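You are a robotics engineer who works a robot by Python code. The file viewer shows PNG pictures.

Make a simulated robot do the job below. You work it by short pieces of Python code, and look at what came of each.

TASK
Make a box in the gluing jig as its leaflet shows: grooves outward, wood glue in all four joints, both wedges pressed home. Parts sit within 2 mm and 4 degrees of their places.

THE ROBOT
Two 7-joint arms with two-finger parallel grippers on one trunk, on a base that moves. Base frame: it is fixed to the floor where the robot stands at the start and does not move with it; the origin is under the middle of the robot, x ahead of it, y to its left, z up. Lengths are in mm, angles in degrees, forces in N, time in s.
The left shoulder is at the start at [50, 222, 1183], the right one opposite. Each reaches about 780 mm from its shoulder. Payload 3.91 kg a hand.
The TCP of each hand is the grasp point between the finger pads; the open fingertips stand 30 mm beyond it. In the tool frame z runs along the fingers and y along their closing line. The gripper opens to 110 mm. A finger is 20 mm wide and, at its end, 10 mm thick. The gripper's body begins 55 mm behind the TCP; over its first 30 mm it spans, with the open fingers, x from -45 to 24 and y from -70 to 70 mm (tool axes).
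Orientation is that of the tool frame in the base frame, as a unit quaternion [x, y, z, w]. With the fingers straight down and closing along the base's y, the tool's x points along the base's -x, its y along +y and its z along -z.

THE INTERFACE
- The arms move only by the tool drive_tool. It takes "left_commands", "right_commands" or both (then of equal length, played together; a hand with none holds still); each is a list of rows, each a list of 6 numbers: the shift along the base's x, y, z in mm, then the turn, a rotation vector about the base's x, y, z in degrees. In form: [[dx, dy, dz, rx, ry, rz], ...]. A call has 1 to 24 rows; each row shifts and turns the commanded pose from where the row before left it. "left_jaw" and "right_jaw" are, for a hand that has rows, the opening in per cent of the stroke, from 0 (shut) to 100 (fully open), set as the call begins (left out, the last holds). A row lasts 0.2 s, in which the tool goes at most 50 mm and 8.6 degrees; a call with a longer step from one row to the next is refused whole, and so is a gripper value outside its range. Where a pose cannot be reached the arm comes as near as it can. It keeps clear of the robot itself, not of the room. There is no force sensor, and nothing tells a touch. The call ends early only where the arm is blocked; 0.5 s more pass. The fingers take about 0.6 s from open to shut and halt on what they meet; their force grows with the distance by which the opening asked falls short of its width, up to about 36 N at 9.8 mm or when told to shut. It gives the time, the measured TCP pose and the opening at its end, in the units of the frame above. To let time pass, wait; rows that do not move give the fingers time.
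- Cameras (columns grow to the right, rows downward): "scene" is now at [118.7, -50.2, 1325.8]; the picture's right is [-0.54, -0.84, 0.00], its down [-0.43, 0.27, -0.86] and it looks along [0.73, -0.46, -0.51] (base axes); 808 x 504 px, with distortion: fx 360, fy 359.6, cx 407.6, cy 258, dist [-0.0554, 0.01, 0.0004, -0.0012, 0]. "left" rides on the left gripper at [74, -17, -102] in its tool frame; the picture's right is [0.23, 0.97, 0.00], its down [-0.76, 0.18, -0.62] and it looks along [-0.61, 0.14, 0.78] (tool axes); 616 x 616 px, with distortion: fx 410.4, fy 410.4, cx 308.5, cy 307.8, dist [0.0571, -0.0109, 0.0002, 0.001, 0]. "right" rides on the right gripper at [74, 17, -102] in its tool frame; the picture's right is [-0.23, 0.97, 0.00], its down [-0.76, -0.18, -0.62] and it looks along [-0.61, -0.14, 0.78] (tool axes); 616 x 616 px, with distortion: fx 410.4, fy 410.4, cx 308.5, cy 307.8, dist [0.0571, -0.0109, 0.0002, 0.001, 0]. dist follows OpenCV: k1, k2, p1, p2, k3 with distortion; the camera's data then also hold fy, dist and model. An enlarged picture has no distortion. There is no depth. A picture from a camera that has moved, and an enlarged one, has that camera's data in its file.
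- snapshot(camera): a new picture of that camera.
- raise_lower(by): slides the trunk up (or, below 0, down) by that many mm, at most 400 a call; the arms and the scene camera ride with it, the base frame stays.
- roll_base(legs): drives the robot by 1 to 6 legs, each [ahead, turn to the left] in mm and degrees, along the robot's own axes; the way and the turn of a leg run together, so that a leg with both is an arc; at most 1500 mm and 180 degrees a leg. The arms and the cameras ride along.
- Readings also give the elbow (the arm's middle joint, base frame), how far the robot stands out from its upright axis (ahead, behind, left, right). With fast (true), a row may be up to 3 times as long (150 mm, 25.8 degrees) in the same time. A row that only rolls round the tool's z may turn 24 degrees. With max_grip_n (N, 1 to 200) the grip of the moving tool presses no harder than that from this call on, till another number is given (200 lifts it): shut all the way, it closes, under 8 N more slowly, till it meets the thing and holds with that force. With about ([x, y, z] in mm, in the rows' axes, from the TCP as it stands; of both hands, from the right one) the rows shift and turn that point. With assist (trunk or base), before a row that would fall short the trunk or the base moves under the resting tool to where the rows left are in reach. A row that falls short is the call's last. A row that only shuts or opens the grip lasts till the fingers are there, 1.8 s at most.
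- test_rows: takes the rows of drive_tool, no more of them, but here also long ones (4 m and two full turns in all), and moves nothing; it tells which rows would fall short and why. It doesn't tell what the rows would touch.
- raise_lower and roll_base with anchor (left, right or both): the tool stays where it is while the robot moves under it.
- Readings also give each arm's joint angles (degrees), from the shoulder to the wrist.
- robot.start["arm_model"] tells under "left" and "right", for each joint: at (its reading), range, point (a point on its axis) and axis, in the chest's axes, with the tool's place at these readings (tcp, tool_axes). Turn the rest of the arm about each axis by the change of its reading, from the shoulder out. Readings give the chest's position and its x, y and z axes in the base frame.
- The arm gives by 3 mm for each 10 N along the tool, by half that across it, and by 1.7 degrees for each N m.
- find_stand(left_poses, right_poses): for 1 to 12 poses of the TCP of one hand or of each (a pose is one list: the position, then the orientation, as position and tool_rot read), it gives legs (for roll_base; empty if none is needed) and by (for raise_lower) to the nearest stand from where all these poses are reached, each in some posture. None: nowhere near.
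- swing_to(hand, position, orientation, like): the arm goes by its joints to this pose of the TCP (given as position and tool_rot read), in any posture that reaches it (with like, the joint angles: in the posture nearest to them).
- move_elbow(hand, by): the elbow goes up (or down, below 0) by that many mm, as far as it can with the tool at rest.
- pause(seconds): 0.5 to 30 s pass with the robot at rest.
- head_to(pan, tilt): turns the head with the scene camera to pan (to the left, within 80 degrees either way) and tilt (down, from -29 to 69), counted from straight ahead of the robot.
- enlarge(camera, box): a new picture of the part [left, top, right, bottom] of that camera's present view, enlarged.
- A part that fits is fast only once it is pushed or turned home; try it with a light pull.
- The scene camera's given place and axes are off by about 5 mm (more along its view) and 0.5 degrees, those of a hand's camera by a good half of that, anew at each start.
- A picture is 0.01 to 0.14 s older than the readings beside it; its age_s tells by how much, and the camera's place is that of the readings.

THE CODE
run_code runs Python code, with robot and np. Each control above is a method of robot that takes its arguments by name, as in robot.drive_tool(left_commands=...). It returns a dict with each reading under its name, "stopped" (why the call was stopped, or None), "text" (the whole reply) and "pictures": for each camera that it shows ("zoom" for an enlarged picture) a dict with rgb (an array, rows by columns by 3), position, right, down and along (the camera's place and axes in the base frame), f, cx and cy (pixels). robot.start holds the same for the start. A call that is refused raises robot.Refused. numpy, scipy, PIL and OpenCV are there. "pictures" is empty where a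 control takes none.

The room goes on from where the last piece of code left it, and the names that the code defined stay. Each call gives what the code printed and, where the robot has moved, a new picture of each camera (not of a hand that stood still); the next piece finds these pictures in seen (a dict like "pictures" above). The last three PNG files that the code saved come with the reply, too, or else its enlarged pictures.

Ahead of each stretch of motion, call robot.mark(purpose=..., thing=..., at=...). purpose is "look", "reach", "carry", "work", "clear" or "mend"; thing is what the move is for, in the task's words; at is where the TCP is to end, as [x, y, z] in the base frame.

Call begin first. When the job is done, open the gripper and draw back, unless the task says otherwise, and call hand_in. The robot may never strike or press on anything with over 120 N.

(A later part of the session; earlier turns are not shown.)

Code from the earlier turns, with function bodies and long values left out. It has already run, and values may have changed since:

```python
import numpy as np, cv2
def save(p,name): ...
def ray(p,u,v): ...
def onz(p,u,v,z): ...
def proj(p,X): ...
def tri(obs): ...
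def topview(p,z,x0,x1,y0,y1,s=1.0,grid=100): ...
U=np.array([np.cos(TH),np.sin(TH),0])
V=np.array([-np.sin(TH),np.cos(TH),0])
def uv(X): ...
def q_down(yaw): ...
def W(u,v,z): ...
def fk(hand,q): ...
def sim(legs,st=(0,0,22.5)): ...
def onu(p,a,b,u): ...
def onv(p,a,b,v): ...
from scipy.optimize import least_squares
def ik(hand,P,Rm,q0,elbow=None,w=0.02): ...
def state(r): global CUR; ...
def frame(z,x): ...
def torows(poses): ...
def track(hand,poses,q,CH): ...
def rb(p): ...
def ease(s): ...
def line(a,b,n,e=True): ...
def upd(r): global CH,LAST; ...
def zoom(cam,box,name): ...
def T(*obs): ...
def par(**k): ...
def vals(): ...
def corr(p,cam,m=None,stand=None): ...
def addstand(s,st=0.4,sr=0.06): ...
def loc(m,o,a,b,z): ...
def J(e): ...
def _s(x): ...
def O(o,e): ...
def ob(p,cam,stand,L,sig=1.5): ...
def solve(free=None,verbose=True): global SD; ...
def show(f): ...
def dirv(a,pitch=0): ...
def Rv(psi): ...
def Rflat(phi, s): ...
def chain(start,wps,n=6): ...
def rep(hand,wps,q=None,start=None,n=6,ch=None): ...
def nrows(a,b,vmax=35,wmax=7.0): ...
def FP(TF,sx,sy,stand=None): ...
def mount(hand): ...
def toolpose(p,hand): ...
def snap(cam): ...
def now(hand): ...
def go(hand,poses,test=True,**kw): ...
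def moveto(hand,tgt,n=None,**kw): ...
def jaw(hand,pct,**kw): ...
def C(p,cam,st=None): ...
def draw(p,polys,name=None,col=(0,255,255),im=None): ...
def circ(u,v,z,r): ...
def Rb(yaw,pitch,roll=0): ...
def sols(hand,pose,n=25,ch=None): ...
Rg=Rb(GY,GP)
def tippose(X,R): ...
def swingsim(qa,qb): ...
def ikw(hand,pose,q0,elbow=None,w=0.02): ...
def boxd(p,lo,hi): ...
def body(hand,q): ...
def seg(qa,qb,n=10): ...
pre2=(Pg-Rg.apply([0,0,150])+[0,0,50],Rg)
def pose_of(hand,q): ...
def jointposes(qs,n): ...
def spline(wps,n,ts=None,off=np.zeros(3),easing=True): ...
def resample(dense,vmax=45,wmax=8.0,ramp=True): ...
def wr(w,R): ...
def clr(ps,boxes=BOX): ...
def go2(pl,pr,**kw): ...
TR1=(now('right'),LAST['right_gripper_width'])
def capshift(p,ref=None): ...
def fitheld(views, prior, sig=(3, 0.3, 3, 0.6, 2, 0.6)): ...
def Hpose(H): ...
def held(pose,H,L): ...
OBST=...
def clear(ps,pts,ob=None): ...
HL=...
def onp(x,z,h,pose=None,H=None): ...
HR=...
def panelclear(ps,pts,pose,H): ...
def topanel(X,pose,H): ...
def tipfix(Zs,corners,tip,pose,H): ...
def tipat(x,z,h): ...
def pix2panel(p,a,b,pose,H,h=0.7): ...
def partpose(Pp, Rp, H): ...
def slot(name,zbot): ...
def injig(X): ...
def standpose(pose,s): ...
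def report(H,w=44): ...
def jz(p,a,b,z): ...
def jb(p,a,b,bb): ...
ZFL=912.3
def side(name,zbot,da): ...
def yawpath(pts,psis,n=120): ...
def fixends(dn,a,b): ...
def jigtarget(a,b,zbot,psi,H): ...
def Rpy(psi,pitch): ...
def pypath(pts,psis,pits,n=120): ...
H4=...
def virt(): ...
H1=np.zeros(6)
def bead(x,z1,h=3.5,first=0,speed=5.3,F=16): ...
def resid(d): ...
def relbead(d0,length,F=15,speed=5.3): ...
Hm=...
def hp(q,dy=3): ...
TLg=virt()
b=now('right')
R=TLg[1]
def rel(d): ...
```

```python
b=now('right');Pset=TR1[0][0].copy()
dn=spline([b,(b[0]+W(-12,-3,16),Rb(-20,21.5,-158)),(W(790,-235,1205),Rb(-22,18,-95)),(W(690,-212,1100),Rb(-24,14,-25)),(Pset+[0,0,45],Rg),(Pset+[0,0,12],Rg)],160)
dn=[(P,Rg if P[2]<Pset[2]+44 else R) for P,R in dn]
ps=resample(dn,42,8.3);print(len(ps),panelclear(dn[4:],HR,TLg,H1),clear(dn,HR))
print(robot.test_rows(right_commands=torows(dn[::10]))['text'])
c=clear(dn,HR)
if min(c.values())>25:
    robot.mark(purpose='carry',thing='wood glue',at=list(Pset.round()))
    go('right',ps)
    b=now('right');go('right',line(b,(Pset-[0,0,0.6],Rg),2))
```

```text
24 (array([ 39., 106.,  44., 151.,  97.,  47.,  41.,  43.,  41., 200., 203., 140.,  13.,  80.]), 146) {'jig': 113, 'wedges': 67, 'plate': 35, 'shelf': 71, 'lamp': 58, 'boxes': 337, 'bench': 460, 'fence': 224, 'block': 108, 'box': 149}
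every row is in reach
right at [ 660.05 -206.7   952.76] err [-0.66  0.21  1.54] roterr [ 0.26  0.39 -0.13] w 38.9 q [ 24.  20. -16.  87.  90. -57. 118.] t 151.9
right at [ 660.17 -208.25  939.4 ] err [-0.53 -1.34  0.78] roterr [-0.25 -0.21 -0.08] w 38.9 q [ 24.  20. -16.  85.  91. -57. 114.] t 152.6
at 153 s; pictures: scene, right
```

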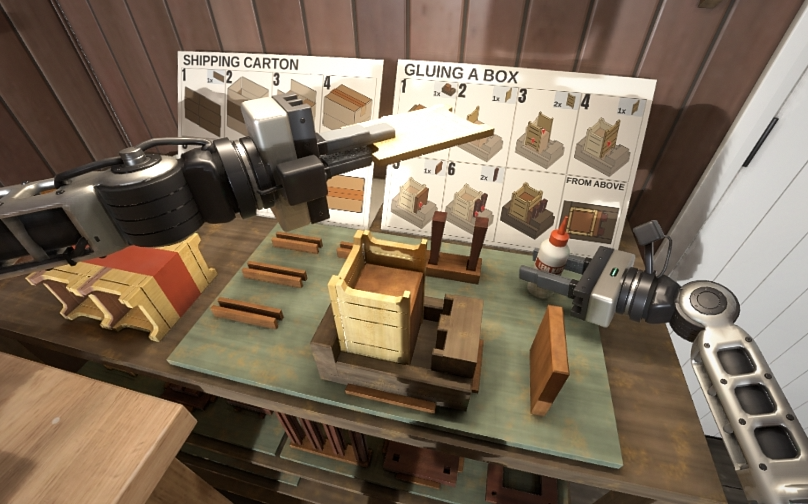

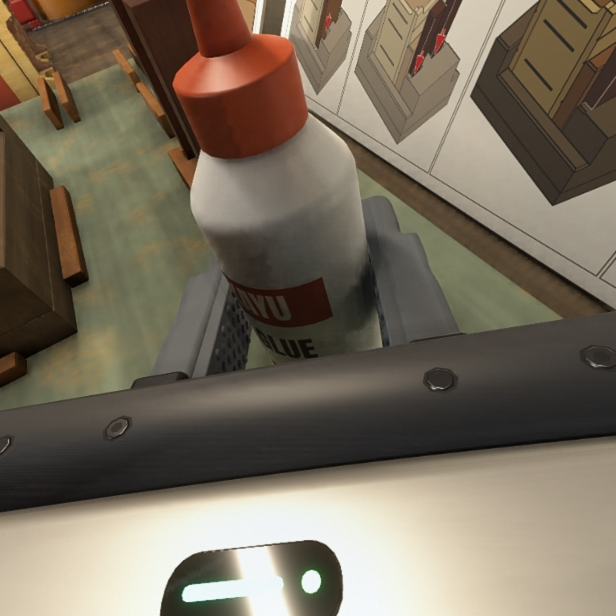

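```python
PARK=(pre2[0]-Rg.apply([0,0,20]),Rg)
robot.mark(purpose='clear',thing='wood glue',at=list(PARK[0].round()))
jaw('right',68)
b=now('right');go('right',resample(spline([b,(b[0]-Rg.apply([0,0,65])+[0,0,6],Rg),PARK],60),38))
a=now('left');A4=jigtarget(-48,0,980,90,H4)
WPd=np.array([[x,y,z] for x in np.linspace(-44,44,9) for y in (-4,5.5) for z in np.linspace(0,140,9)],float)
db=fixends(pypath([a[0],W(835,-110,1172),W(772,-80,1155),W(775,-52,1128),A4[0]],[-45,-10,45,85,90.2],[-90,-52,-15,0,0]),a,A4)
pl=resample(db,42,8.3)
OBST['bottle']=([640,-228,890],[682,-186,1032])
print(len(pl),clear(db,WPd+H4[:3]),clear(db,HL),[clear([x],WPd+H4[:3])['box'] for x in db[::8]],[clear([x],WPd+H4[:3])['block'] for x in db[::8]])
print(robot.test_rows(left_commands=torows(db[::6]+[(A4[0]-[0,0,68],A4[1])]))['text'])
```

```text
right width 75.0 None t 153.2
right at [ 512.05 -137.14 1027.11] err [ 0.26 -2.32 -0.34] roterr [-0.21 -0.09  0.28] w 75.0 q [ 13.  40.   4. 101. 108. -70. 121.] t 155.1
23 {'jig': 37, 'wedges': 58, 'plate': 82, 'shelf': 237, 'lamp': 211, 'boxes': 265, 'bench': 293, 'fence': 86, 'block': 10, 'box': 0, 'bottle': 93} {'jig': 132, 'wedges': 165, 'plate': 145, 'shelf': 64, 'lamp': 69, 'boxes': 164, 'bench': 210, 'fence': 102, 'block': 112, 'box': 22, 'bottle': 167} [88, 94, 99, 102, 101, 94, 81, 59, 35, 8, 0, 0, 14, 30, 40, 6] [173, 173, 173, 170, 163, 152, 137, 116, 94, 72, 57, 48, 42, 34, 25, 12]
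every row is in reach
at 155 s; pictures: scene, right
```

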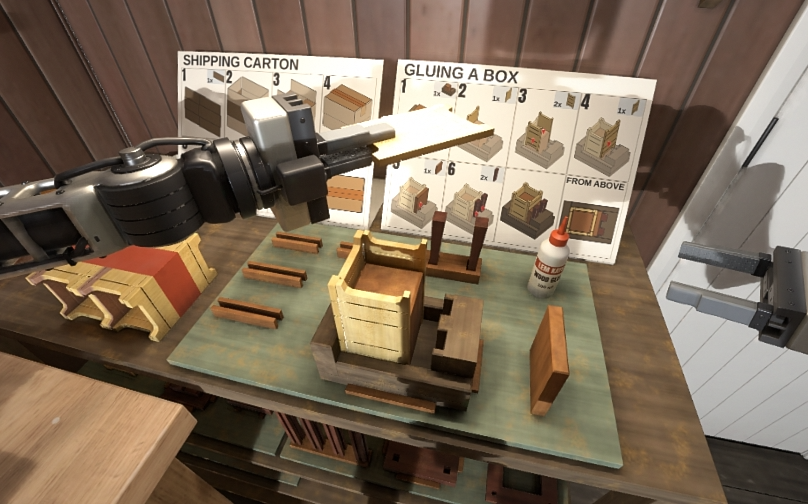

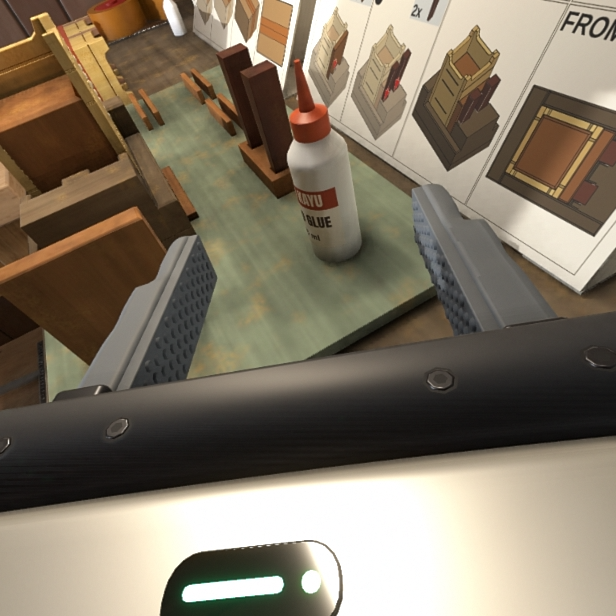

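```python
db=fixends(pypath([a[0],W(825,-108,1172),W(755,-75,1158),W(772,-53,1130),A4[0]],[-45,-18,40,85,90.2],[-90,-45,-6,0,0]),a,A4)
pl=resample(db,42,8.3)
c=clear(db,WPd+H4[:3]);cb_=[clear([x],WPd+H4[:3])['box'] for x in db[::4]]
print(len(pl),c,clear(db,HL),cb_)
t=robot.test_rows(left_commands=torows(db[::6]+[(A4[0]-[0,0,68],A4[1])]))['text'];print(t)
if 'every row' in t and min(cb_[:-2])>=20 and c['block']>=9:
    robot.mark(purpose='carry',thing='wide panel for the front',at=list(jigtarget(-40,0,ZFL,90,H4)[0].round()))
    go('left',pl)
    ZG=zoom('left',[220,0,420,200],'a.png');ZGs=zoom('scene',[370,170,510,390],'b.png')
```

```text
24 {'jig': 37, 'wedges': 64, 'plate': 63, 'shelf': 237, 'lamp': 210, 'boxes': 265, 'bench': 293, 'fence': 86, 'block': 10, 'box': 3, 'bottle': 75} {'jig': 132, 'wedges': 164, 'plate': 145, 'shelf': 55, 'lamp': 54, 'boxes': 164, 'bench': 210, 'fence': 102, 'block': 112, 'box': 22, 'bottle': 163} [88, 91, 93, 94, 95, 96, 97, 95, 93, 89, 83, 75, 66, 55, 42, 27, 13, 4, 6, 12, 18, 22, 27, 31, 36, 40, 43, 45, 44, 38, 6]
every row is in reach
at 155 s; pictures: scene
```

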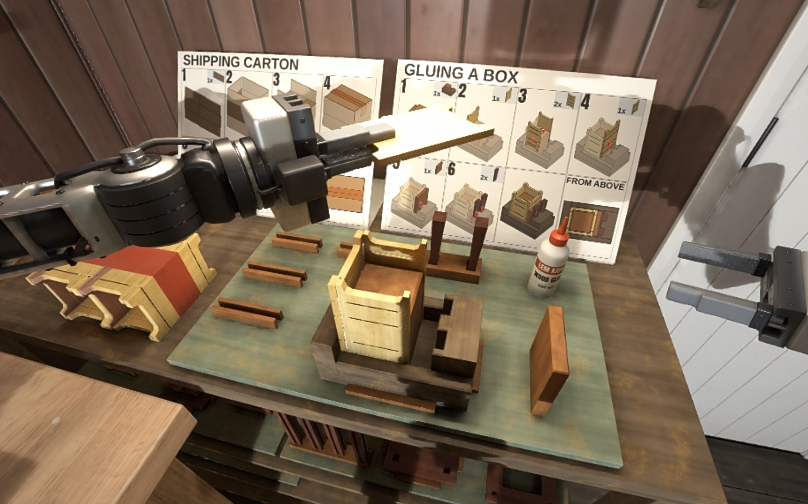

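```python
db=fixends(pypath([a[0],W(790,-108,1172),W(738,-75,1158),W(770,-53,1130),A4[0]],[-45,-20,38,85,90.2],[-90,-45,-6,0,0]),a,A4)
pl=resample(db,42,8.4)
c=clear(db,WPd+H4[:3]);cb_=[clear([x],WPd+H4[:3])['box'] for x in db[::4]]
print(len(pl),c,clear(db,HL),cb_)
t=robot.test_rows(left_commands=torows(db[::6]+[(A4[0]-[0,0,68],A4[1])]))['text'];print(t)
if 'every row' in t and min(cb_[:-2])>=20 and c['block']>=9 and clear(db,HL)['box']>=20:
    robot.mark(purpose='carry',thing='wide panel for the front',at=list(jigtarget(-40,0,ZFL,90,H4)[0].round()))
    go('left',pl)
    ZG=zoom('left',[220,0,420,200],'a.png');ZGs=zoom('scene',[370,170,510,390],'b.png')
```

```text
24 {'jig': 37, 'wedges': 64, 'plate': 50, 'shelf': 237, 'lamp': 210, 'boxes': 265, 'bench': 293, 'fence': 86, 'block': 10, 'box': 6, 'bottle': 50} {'jig': 132, 'wedges': 163, 'plate': 143, 'shelf': 54, 'lamp': 55, 'boxes': 164, 'bench': 210, 'fence': 102, 'block': 112, 'box': 22, 'bottle': 156} [88, 91, 93, 97, 100, 103, 104, 104, 101, 95, 87, 77, 66, 53, 41, 30, 25, 25, 28, 32, 36, 40, 43, 46, 49, 51, 52, 51, 48, 38, 6]
every row is in reach
left at [ 811.94  -53.59 1113.31] err [-0.95 -1.34 -0.53] roterr [-0.1   0.19 -0.12] w 7.3 q [110.  27. -90. 105. 110. -94.  79.] t 160.0
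at 160 s; pictures: scene, left, a.png, b.png
```

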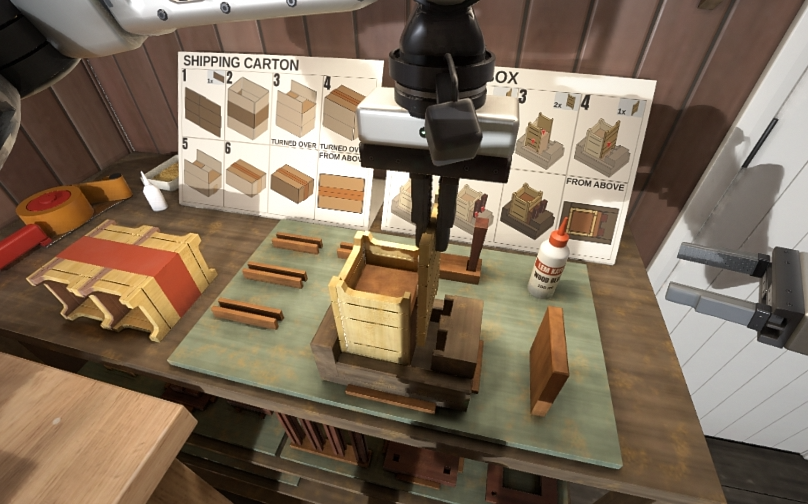

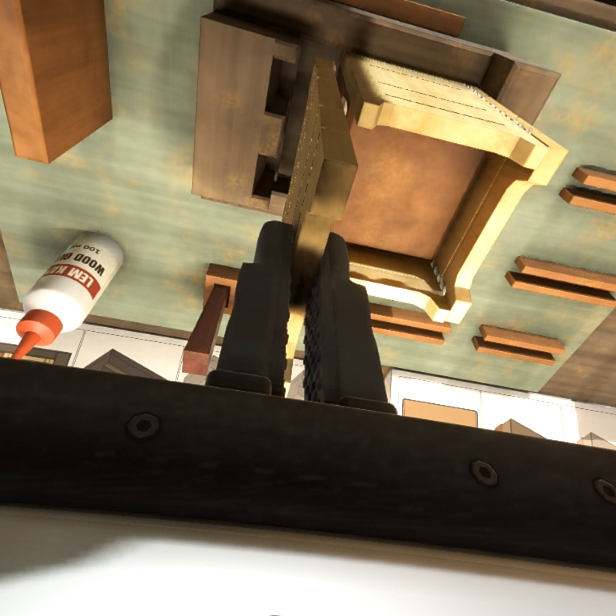

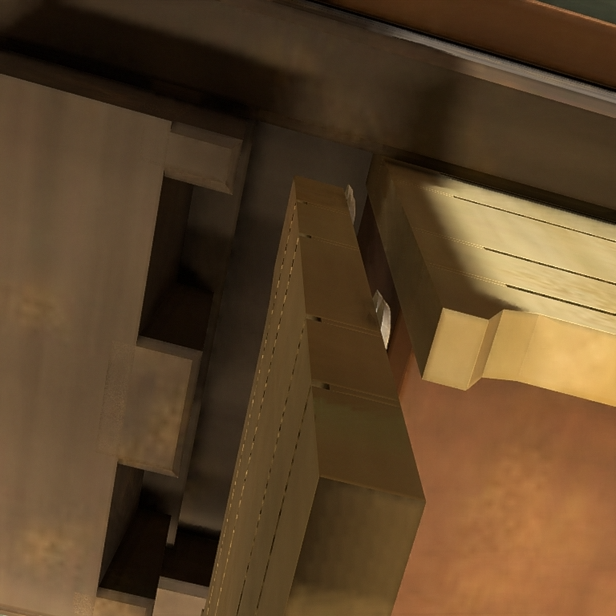

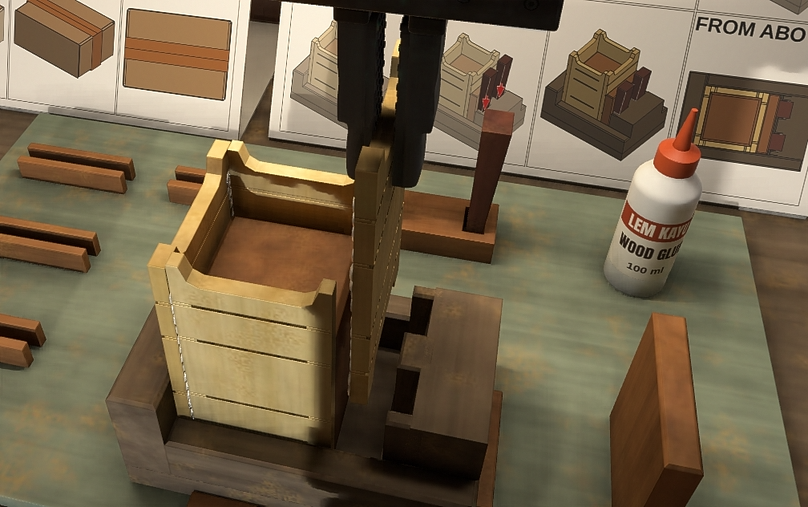

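```python
def localfix(views,sig=1.2):
    # shift of the hand camera that best fits known jig points; views: [(pic,[(jig xyz,u,v)])]
    m=vals()
    def f(d):
        o=[]
        for p,L in views:
            q=C(p,'left');q['position']=q['position']+d
            o.append((proj(q,[loc(m,'J',*l[0]) for l in L])-np.array([l[1:] for l in L])).ravel()/(p['f']/410*0.6))
        return np.concatenate(o+[d/sig])
    s=least_squares(f,np.zeros(3));print('fix',uv(s.x),s.fun[:-3].round(1));return s.x
m=vals();TP=toolpose(ZG,'left');p=C(ZG,'left');Sf=snap('left')
H4=fitheld([(p,TP,[((44,-4,0),319,476),((44,4,0),426,500),((44,-4,140),294,176),((44,4,140),344,187)],1.5)],H4,sig=(0.5,0.3,0.5,0.4,0.4,0.4))
D=localfix([(ZG,[((m['at'],m['bt'],m['ztt']),202,351),((m['at'],-m['bt'],m['ztt']),175,477),((m['asl'],m['bt'],m['zb']),137,336),((m['asl'],-m['bt'],m['zb']),117,463)]),
  (Sf,[((m['ab'],m['bb'],m['zb']),202,16),((m['ab'],-m['bb'],m['zb']),192,193),((m['af'],m['bf'],m['zf']),560,73)])])
TPc=(TP[0]+D,TP[1])
print([injig(held(TPc,H4,L)).round(1).tolist() for L in ([44,0,140],[-44,0,140],[0,0,0])])
p['position']=p['position']+D;print(jz(p,441,308,ZFL+140),jz(p,422,378,ZFL+140))
```

```text
held [ 1.78 -0.19 -6.1  -0.11 -0.04 -0.11] sd [0.15 0.21 0.46 0.08 0.07 0.28] res [ 0.  -0.4 -0.1  0.5  0.3 -0.7 -0.3  0.7]
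fix [0.06 0.49 2.32] [ 0.2 -0.6  2.2 -0.8  0.6  0.2  0.7  0.6 -2.9  1.5 -0.4  0.6  0.2 -1.4]
[[-49.4, 43.0, 981.6], [-49.3, -45.0, 981.8], [-48.9, -0.7, 1121.7]]
[ -36.48   42.98 1052.3 ] [ -36.32   35.11 1052.3 ]
at 160 s; pictures: none, as the robot has not moved
```

```python
a=now('left');zb0=981.0
T1=(a[0]+2.6*U+0.7*V-[0,0,14],jigtarget(0,0,0,90,H4)[1]);T2=(a[0]+2.6*U+0.7*V-[0,0,zb0-(ZFL+2.5)],T1[1])
go('left',[a]+line(T1,T2,7));report(H4)
ZG=zoom('left',[260,40,440,240],'a.png');ZGs=zoom('scene',[370,230,500,390],'b.png')
```

```text
left at [ 815.65  -51.66 1046.78] err [ 1.1   1.24 -0.33] roterr [-0.01  0.13 -0.05] w 7.3 q [104.  28. -96. 109. 102. -87.  81.] t 162.0
[[-45.5, 44.7, 912.9], [-45.6, -43.3, 912.9], [-45.2, 0.7, 1052.9]]
at 162 s; pictures: scene, left, a.png, b.png
```

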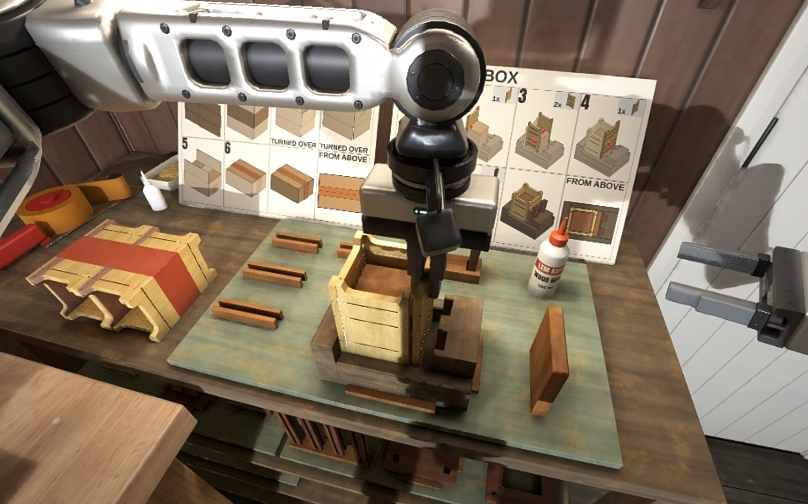

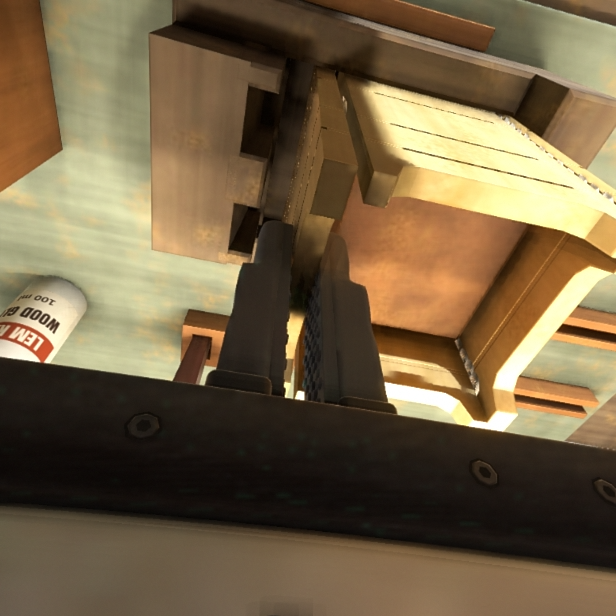

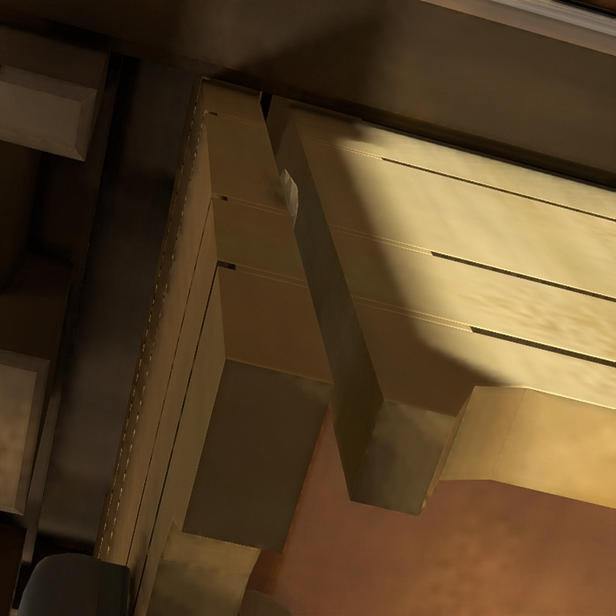

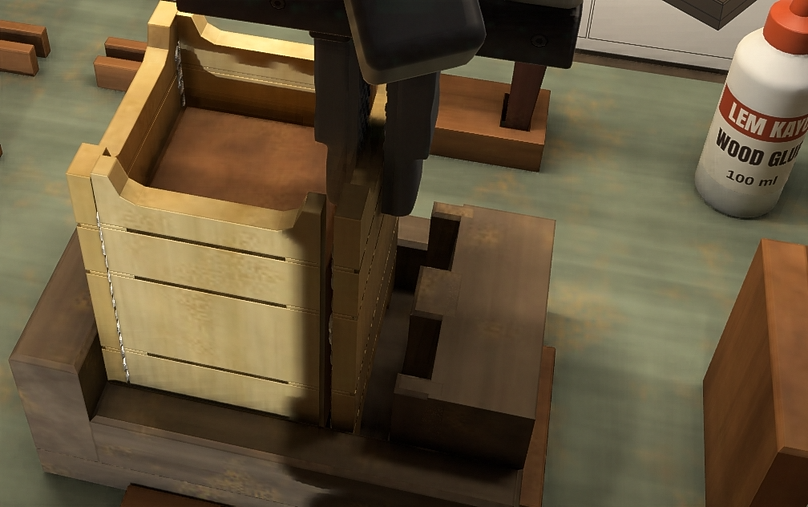

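```python
p=C(ZG,'left');print(jz(p,384,399,ZFL+140),jz(p,332,383,ZFL+141))
a=now('left')
robot.mark(purpose='work',thing='wide panel for the front',at=list((a[0]+5*U).round()))
go('left',line(a,(a[0]+5.7*U-0.4*V-[0,0,0.8],a[1]),3));report(H4)
ZG=zoom('left',[260,40,440,240],'a.png');ZGs=zoom('scene',[370,230,500,390],'b.png')
```

```text
[ -37.22   44.26 1052.3 ] [ -41.41   44.84 1053.3 ]
left at [ 819.98  -52.84 1047.94] err [-1.37 -0.78  1.96] roterr [-0.04  0.34  0.04] w 7.3 q [104.  29. -96. 110. 102. -87.  80.] t 163.1
[[-42.0, 43.4, 914.0], [-42.0, -44.6, 914.1], [-40.9, -0.5, 1054.0]]
at 163 s; pictures: scene, left, a.png, b.png
```

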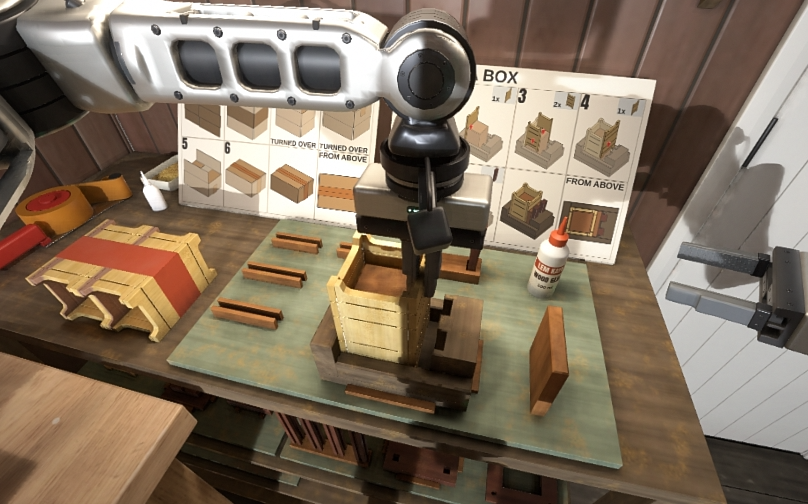

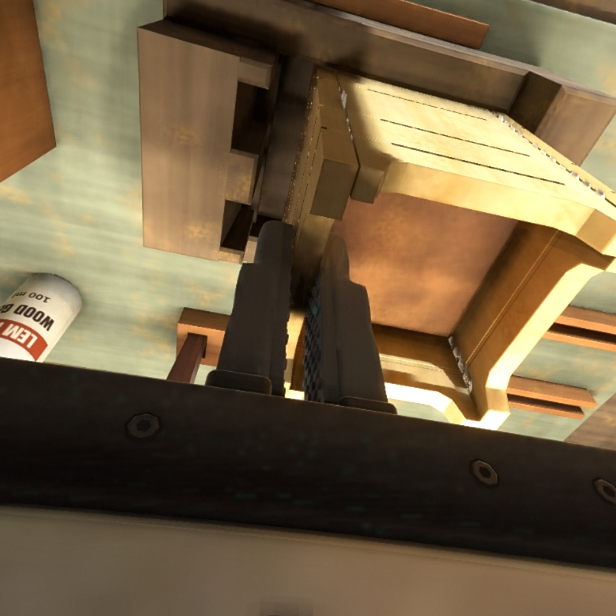

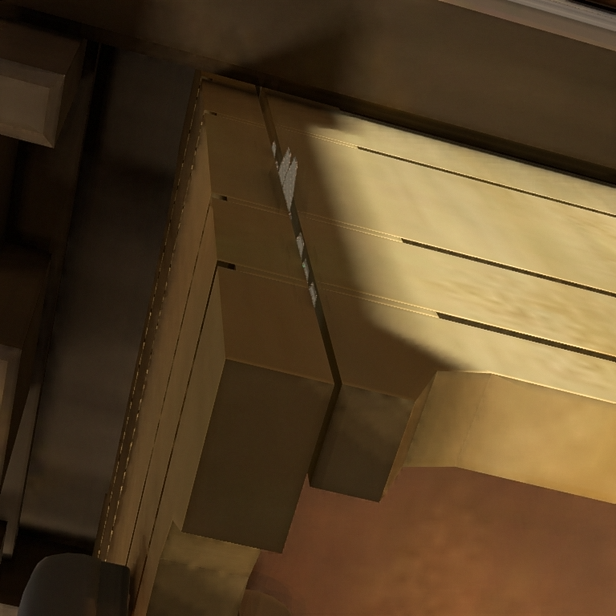

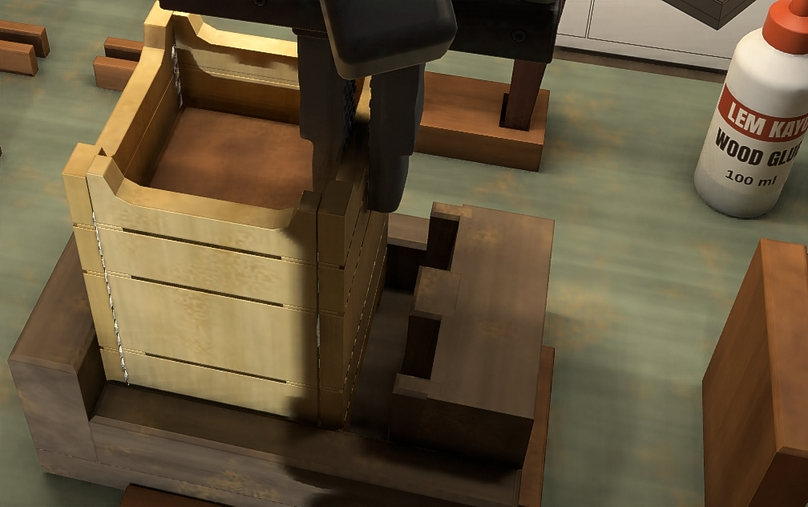

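```python
m=vals();a=now('left')
robot.mark(purpose='clear',thing='wide panel for the front',at=list((a[0]+[0,0,55]).round()))
jaw('left',28)
a=now('left');PLg=loc(m,'PL',-4,0,998.7);tgt=(PLg+[0,0,42],Rv(0))
up=line(a,(a[0]+[0,0,46],a[1]),2,False)
dl=fixends(yawpath([a[0],a[0]+[0,0,46],W(760,-50,1100),W(690,-47,1075),tgt[0]],[90.2,90.2,60,15,0]),a,tgt)
pl=resample(dl,40,8.4)
OBST['box']=([815,-95,890],[905,-6,1053])
HFw=np.array([[sx*10,sy*y,z] for sx in (-1,1) for sy in (-1,1) for y in (52,68) for z in (30,0)],float)
print(len(pl),[clear([x],HFw)['box'] for x in pl],clear(dl[30:],HFw),clear(dl,HL))
t=robot.test_rows(left_commands=torows(pl+[(PLg,Rv(0))]))['text'];print(t)
Za=zoom('left',[260,40,440,240],'a.png')
```

```text
left width 31.3 None t 163.6
14 [0, 0, 13, 16, 16, 17, 17, 27, 43, 62, 83, 106, 128, 139] {'jig': 100, 'wedges': 110, 'plate': 22, 'shelf': 317, 'lamp': 293, 'boxes': 298, 'bench': 308, 'fence': 104, 'block': 80, 'box': 16, 'bottle': 71} {'jig': 75, 'wedges': 145, 'plate': 21, 'shelf': 102, 'lamp': 103, 'boxes': 283, 'bench': 298, 'fence': 95, 'block': 50, 'box': 0, 'bottle': 95}
every row is in reach
at 164 s; pictures: scene, left, a.png
```

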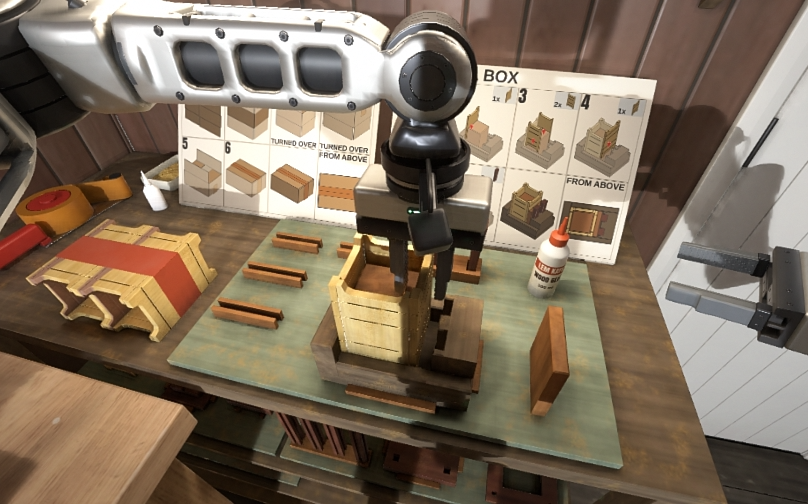

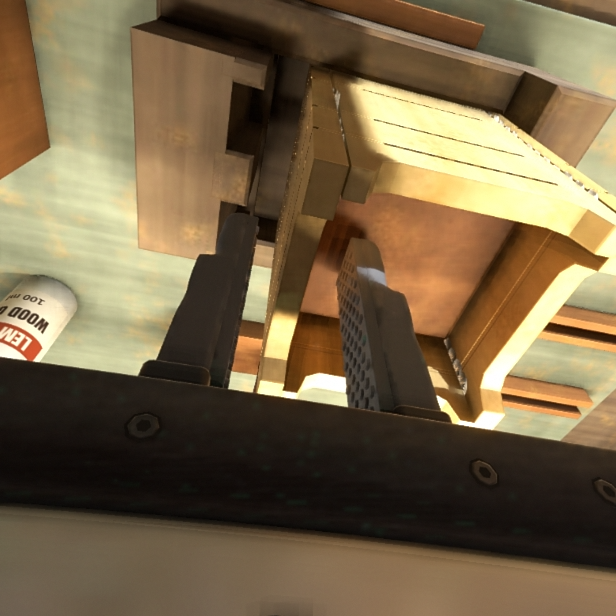

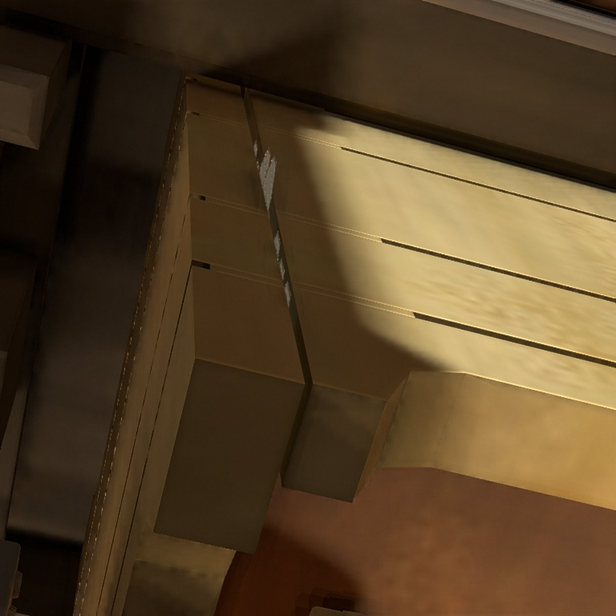

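```python
go('left',pl[:4])
robot.mark(purpose='reach',thing='pressure plate',at=list(PLg.round()))
go('left',pl[3:],left_jaw=100)
ZK=zoom('left',[110,60,490,400],'a.png');Za=zoom('scene',[305,225,495,385],'b.png');Zr=zoom('right',[0,0,200,230],'c.png')
```

```text
left at [ 798.52  -50.94 1098.22] err [ 1.06  0.94 -0.43] roterr [-0.03  0.01 -0.01] w 31.3 q [108.  24. -91. 105. 108. -92.  70.] t 164.7
left at [ 666.77  -46.2  1039.68] err [ 0.36  0.14 -1.02] roterr [ 0.05 -0.39 -0.09] w 110.0 q [ 99.  -1. -90.  87.  99. -91.  -2.] t 167.1
at 167 s; pictures: scene, left, a.png, b.png, c.png
```

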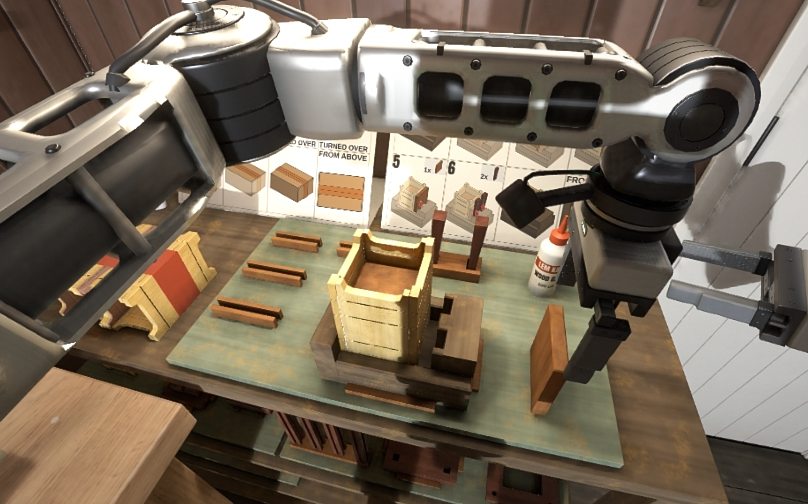

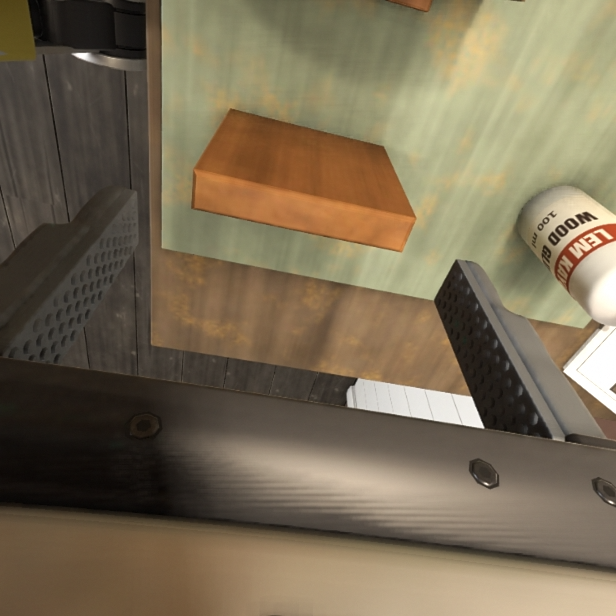

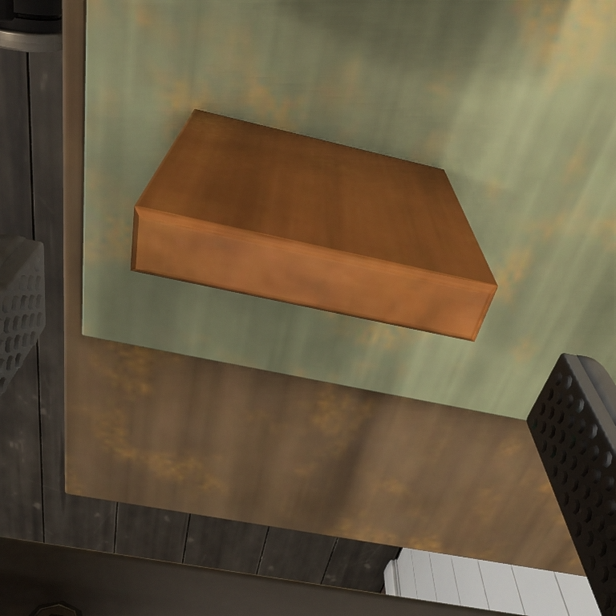

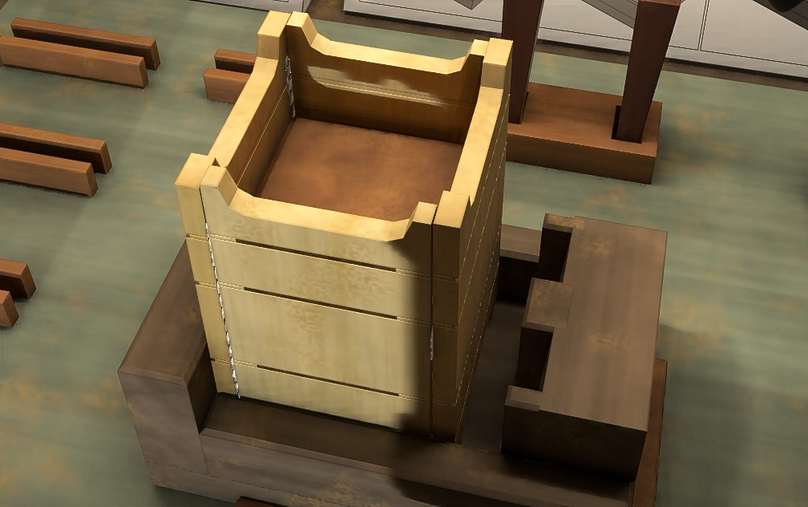

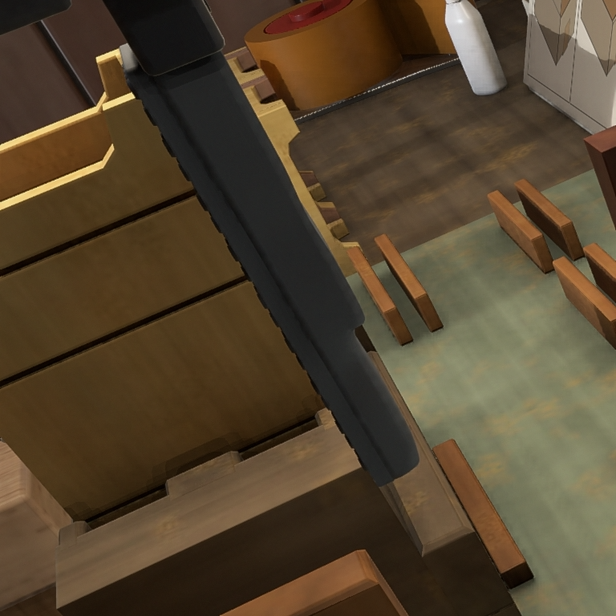

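```python
p=C(ZK,'left');Q=np.array([uv(onz(p,*q,m['plz'])) for q in [(135,206),(130,270),(498,285),(474,341)]]);print(Q,Q.mean(0))
print(uv(onz(p,194,109,m['zm'])),uv(onz(p,444,169,m['zm'])))
c=Q.mean(0);yaw=np.degrees(np.arctan2(-(Q[:2,0].mean()-Q[2:,0].mean()),Q[:2,1].mean()-Q[2:,1].mean()));print(yaw)
moveto('left',(W(c[0]-4.5,c[1],998.5),Rv(yaw)),4)
jaw('left',0)
TG=now('left');print(uv(TG[0]))
ZK=zoom('left',[90,90,530,340],'a.png')
```

```text
[[679.07  -3.13 986.65]
 [663.11  -2.9  986.65]
 [679.5  -90.64 986.65]
 [663.35 -90.64 986.65]] [671.26 -46.83 986.65]
[678.7   -2.94 894.35] [679.15 -90.89 894.35]
0.2169566853436311
left at [667.38 -45.52 998.77] err [0.62 1.31 0.27] roterr [ 0.03 -0.02  0.32] w 110.0 q [ 94.  -0. -93.  88.  95. -87.  -1.] t 168.3
left width 86.5 None t 169.3
[667.42 -45.42 998.79]
at 169 s; pictures: scene, left, a.png
```

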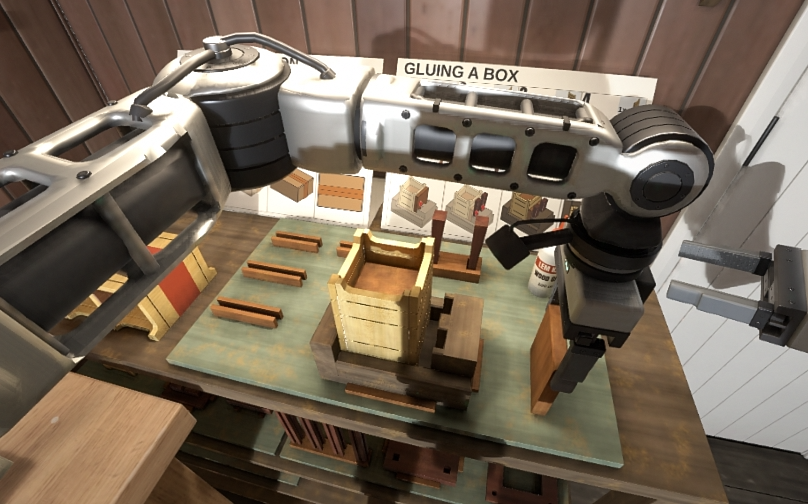

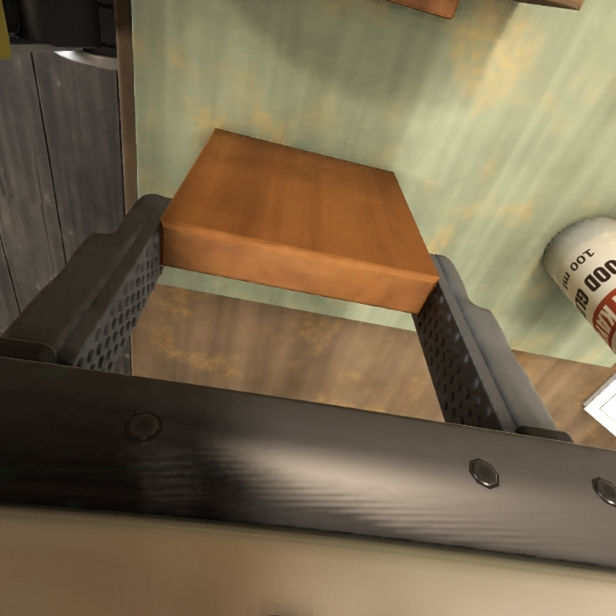

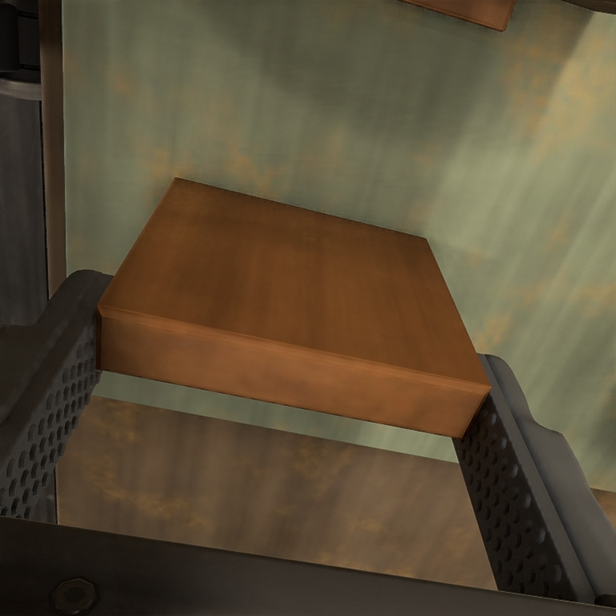

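```python
H5=fitheld([(C(ZK,'left'),toolpose(ZK,'left'),[((8.05,-43.9,0),98,308),((8.05,43.9,0),491,388),((8.05,-43.9,92.3),176,177),((8.05,43.9,92.3),427,238),((-8.05,-43.9,0),99,369),((-8.05,43.9,0),462,438)],1.2)],np.array([4,0,12.1,0,0,0]),sig=(3,1,1.5,0.6,2,0.6))
def platetarget(a,b,zbot): return partpose(loc(vals(),'J',a,b,zbot+92.3),Rv(vals()['J_yaw']),H5)
a=now('left');A5=platetarget(-56,0,980)
dl=spline([a,(a[0]+[0,0,45],a[1]),(W(712,-48,1096),A5[1]),(A5[0]+W(-22,0,8),A5[1]),A5],80);pl=resample(dl,38)
PLP=np.array([[x,y,z] for x in (-8,8) for y in (-44,0,44) for z in (-2,45,92.3)])
OBST.pop('plate');c=clear(dl,PLP+H5[:3]);print(len(pl),c,clear(dl,HL))
if c['block']>=6:
    robot.mark(purpose='carry',thing='pressure plate',at=list(platetarget(-52.5,0,ZFL)[0].round()))
    go('left',pl)
    ZK=zoom('left',[60,0,560,400],'a.png');Za=zoom('scene',[385,230,505,390],'b.png');Zr=zoom('right',[0,40,180,230],'c.png')
```

```text
held [ 2.92  0.07 12.92 -0.07  0.44  0.05] sd [0.24 0.16 0.34 0.2  0.21 0.21] res [ 0.8 -0.9 -0.6 -0.7  0.4  0.1 -0.3 -0.6 -0.8  1.   0.5  1.1]
8 {'jig': 37, 'wedges': 108, 'shelf': 332, 'lamp': 308, 'boxes': 338, 'bench': 298, 'fence': 92, 'block': 7, 'box': 2, 'bottle': 95} {'jig': 87, 'wedges': 122, 'shelf': 106, 'lamp': 107, 'boxes': 314, 'bench': 347, 'fence': 131, 'block': 82, 'box': 14, 'bottle': 75}
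left at [ 801.24  -51.97 1085.86] err [-0.64 -1.35  0.62] roterr [-0.29  0.25  0.14] w 86.5 q [101.  25. -85. 106. 102. -96.  -7.] t 171.2
at 171 s; pictures: scene, left, a.png, b.png, c.png
```

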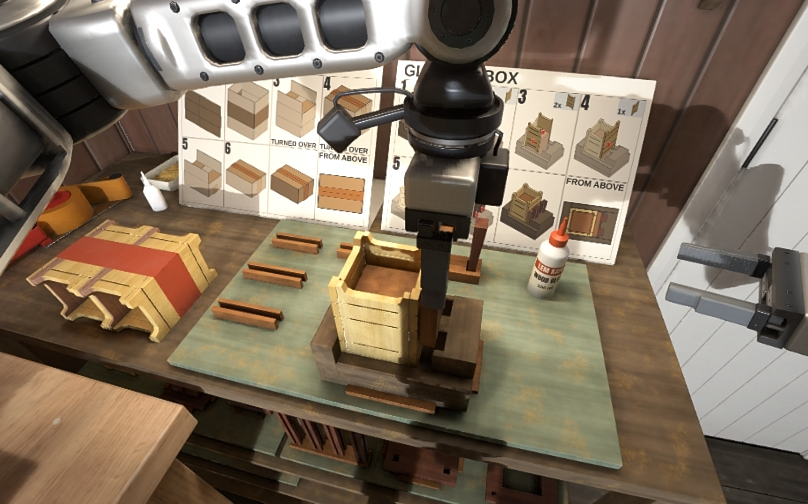

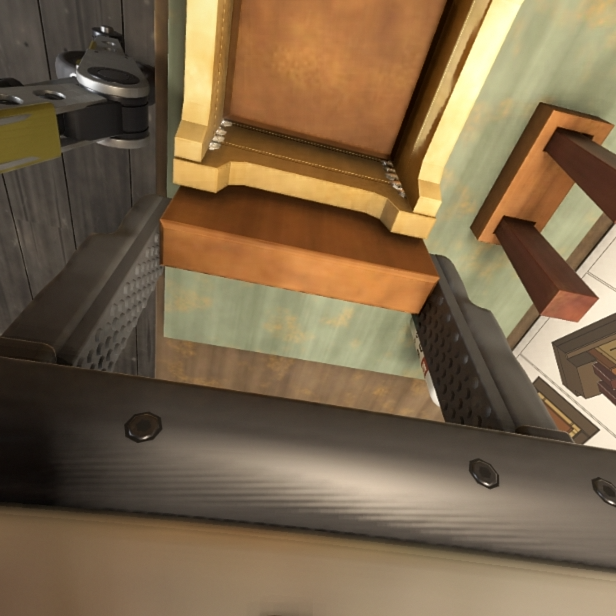

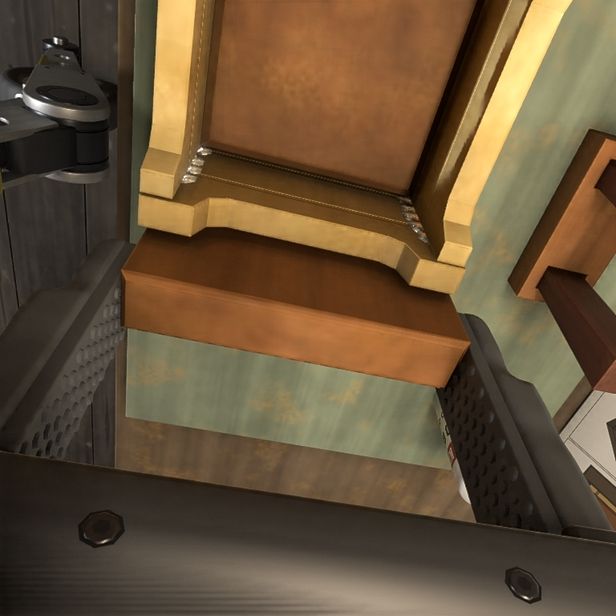

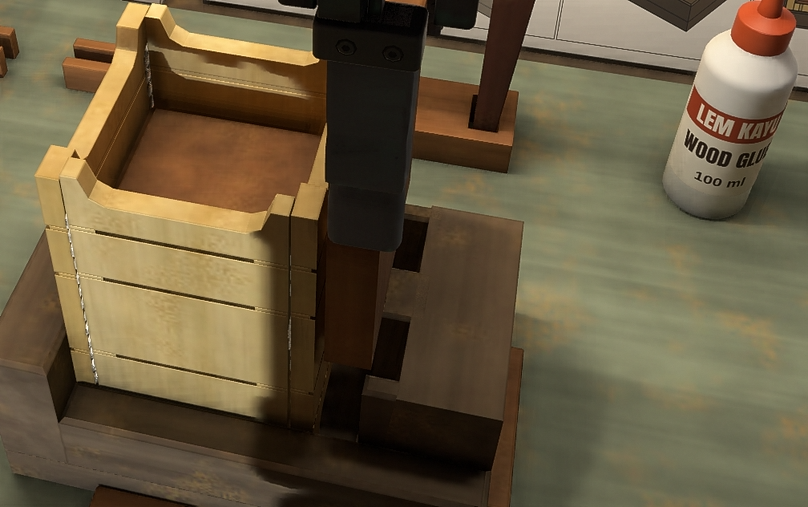

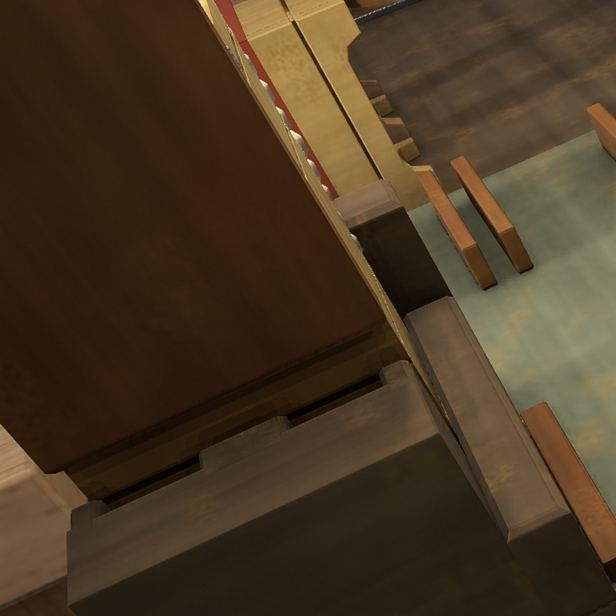

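```python
p=C(Za,'scene');m=vals()
print('tooth',jb(p,362,393,m['bb']),'plate foot',jb(p,326,362,42.7),jb(p,373,369,42.7),'front panel outer',jb(p,314,428,44),jb(p,315,330,44),jb(p,319,220,44))
TP=toolpose(ZK,'left');p=C(ZK,'left')
print('front top',jz(p,139,226,1053.3),jz(p,453,294,1053.3),jz(p,139,195,1053.3),jz(p,466,268,1053.3))
H5=fitheld([(p,TP,[((8.05,-43.9,0),122,270),((8.05,43.9,0),471,342),((-8.05,-43.9,0),123,325),((-8.05,43.9,0),445,387)],1.2)],H5,sig=(0.5,0.3,0.5,0.3,0.4,0.3))
print([injig(held(TP,H5,L)).round(1).tolist() for L in ([8,-43.9,92.3],[8,43.9,92.3],[8,-43.9,0],[8,43.9,0])])
```

```text
tooth [-62.77  44.49 971.09] plate foot [-49.68  42.7  982.34] [-65.54  42.7  983.64] front panel outer [-46.63  44.   942.06] [ -45.83   44.   1000.9 ] [ -45.95   44.   1054.8 ]
front top [ -45.87   43.66 1053.3 ] [ -45.7   -44.13 1053.3 ] [ -37.64   43.92 1053.3 ] [ -37.29  -44.31 1053.3 ]
held [ 3.36  0.02 13.   -0.12  0.58  0.09] sd [0.22 0.15 0.3  0.26 0.39 0.21] res [ 0.9 -0.2 -0.8 -0.5 -0.6  0.7  0.4  0.6]
[[-48.5, 42.0, 980.2], [-48.4, -45.8, 980.8], [-48.3, 42.5, 1072.5], [-48.2, -45.3, 1073.1]]
at 171 s; pictures: none, as the robot has not moved
```

```python
a=now('left');Rt=platetarget(0,0,0)[1]
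T1=(a[0]+3.2*U+1.3*V-[0,0,3],Rt);T2=(T1[0]-[0,0,27],Rt)
go('left',[a,T1]+line(T1,T2,5,False)[1:])
TP=now('left');print([injig(held(TP,H5,L)).round(1).tolist() for L in ([8,-43.9,92.3],[8,43.9,92.3],[8,-43.9,0],[8,43.9,0])])
ZK=zoom('left',[60,0,560,400],'a.png');Za=zoom('scene',[385,230,505,390],'b.png')
```

```text
left at [ 803.41  -50.91 1055.97] err [-1.04 -0.24  0.11] roterr [0.01 0.13 0.13] w 86.5 q [ 98.  26. -87. 108.  99. -93.  -7.] t 172.8
[[-46.4, 43.7, 950.6], [-46.2, -44.1, 950.6], [-46.2, 43.7, 1042.9], [-46.0, -44.1, 1042.9]]
at 173 s; pictures: scene, left, a.png, b.png
```

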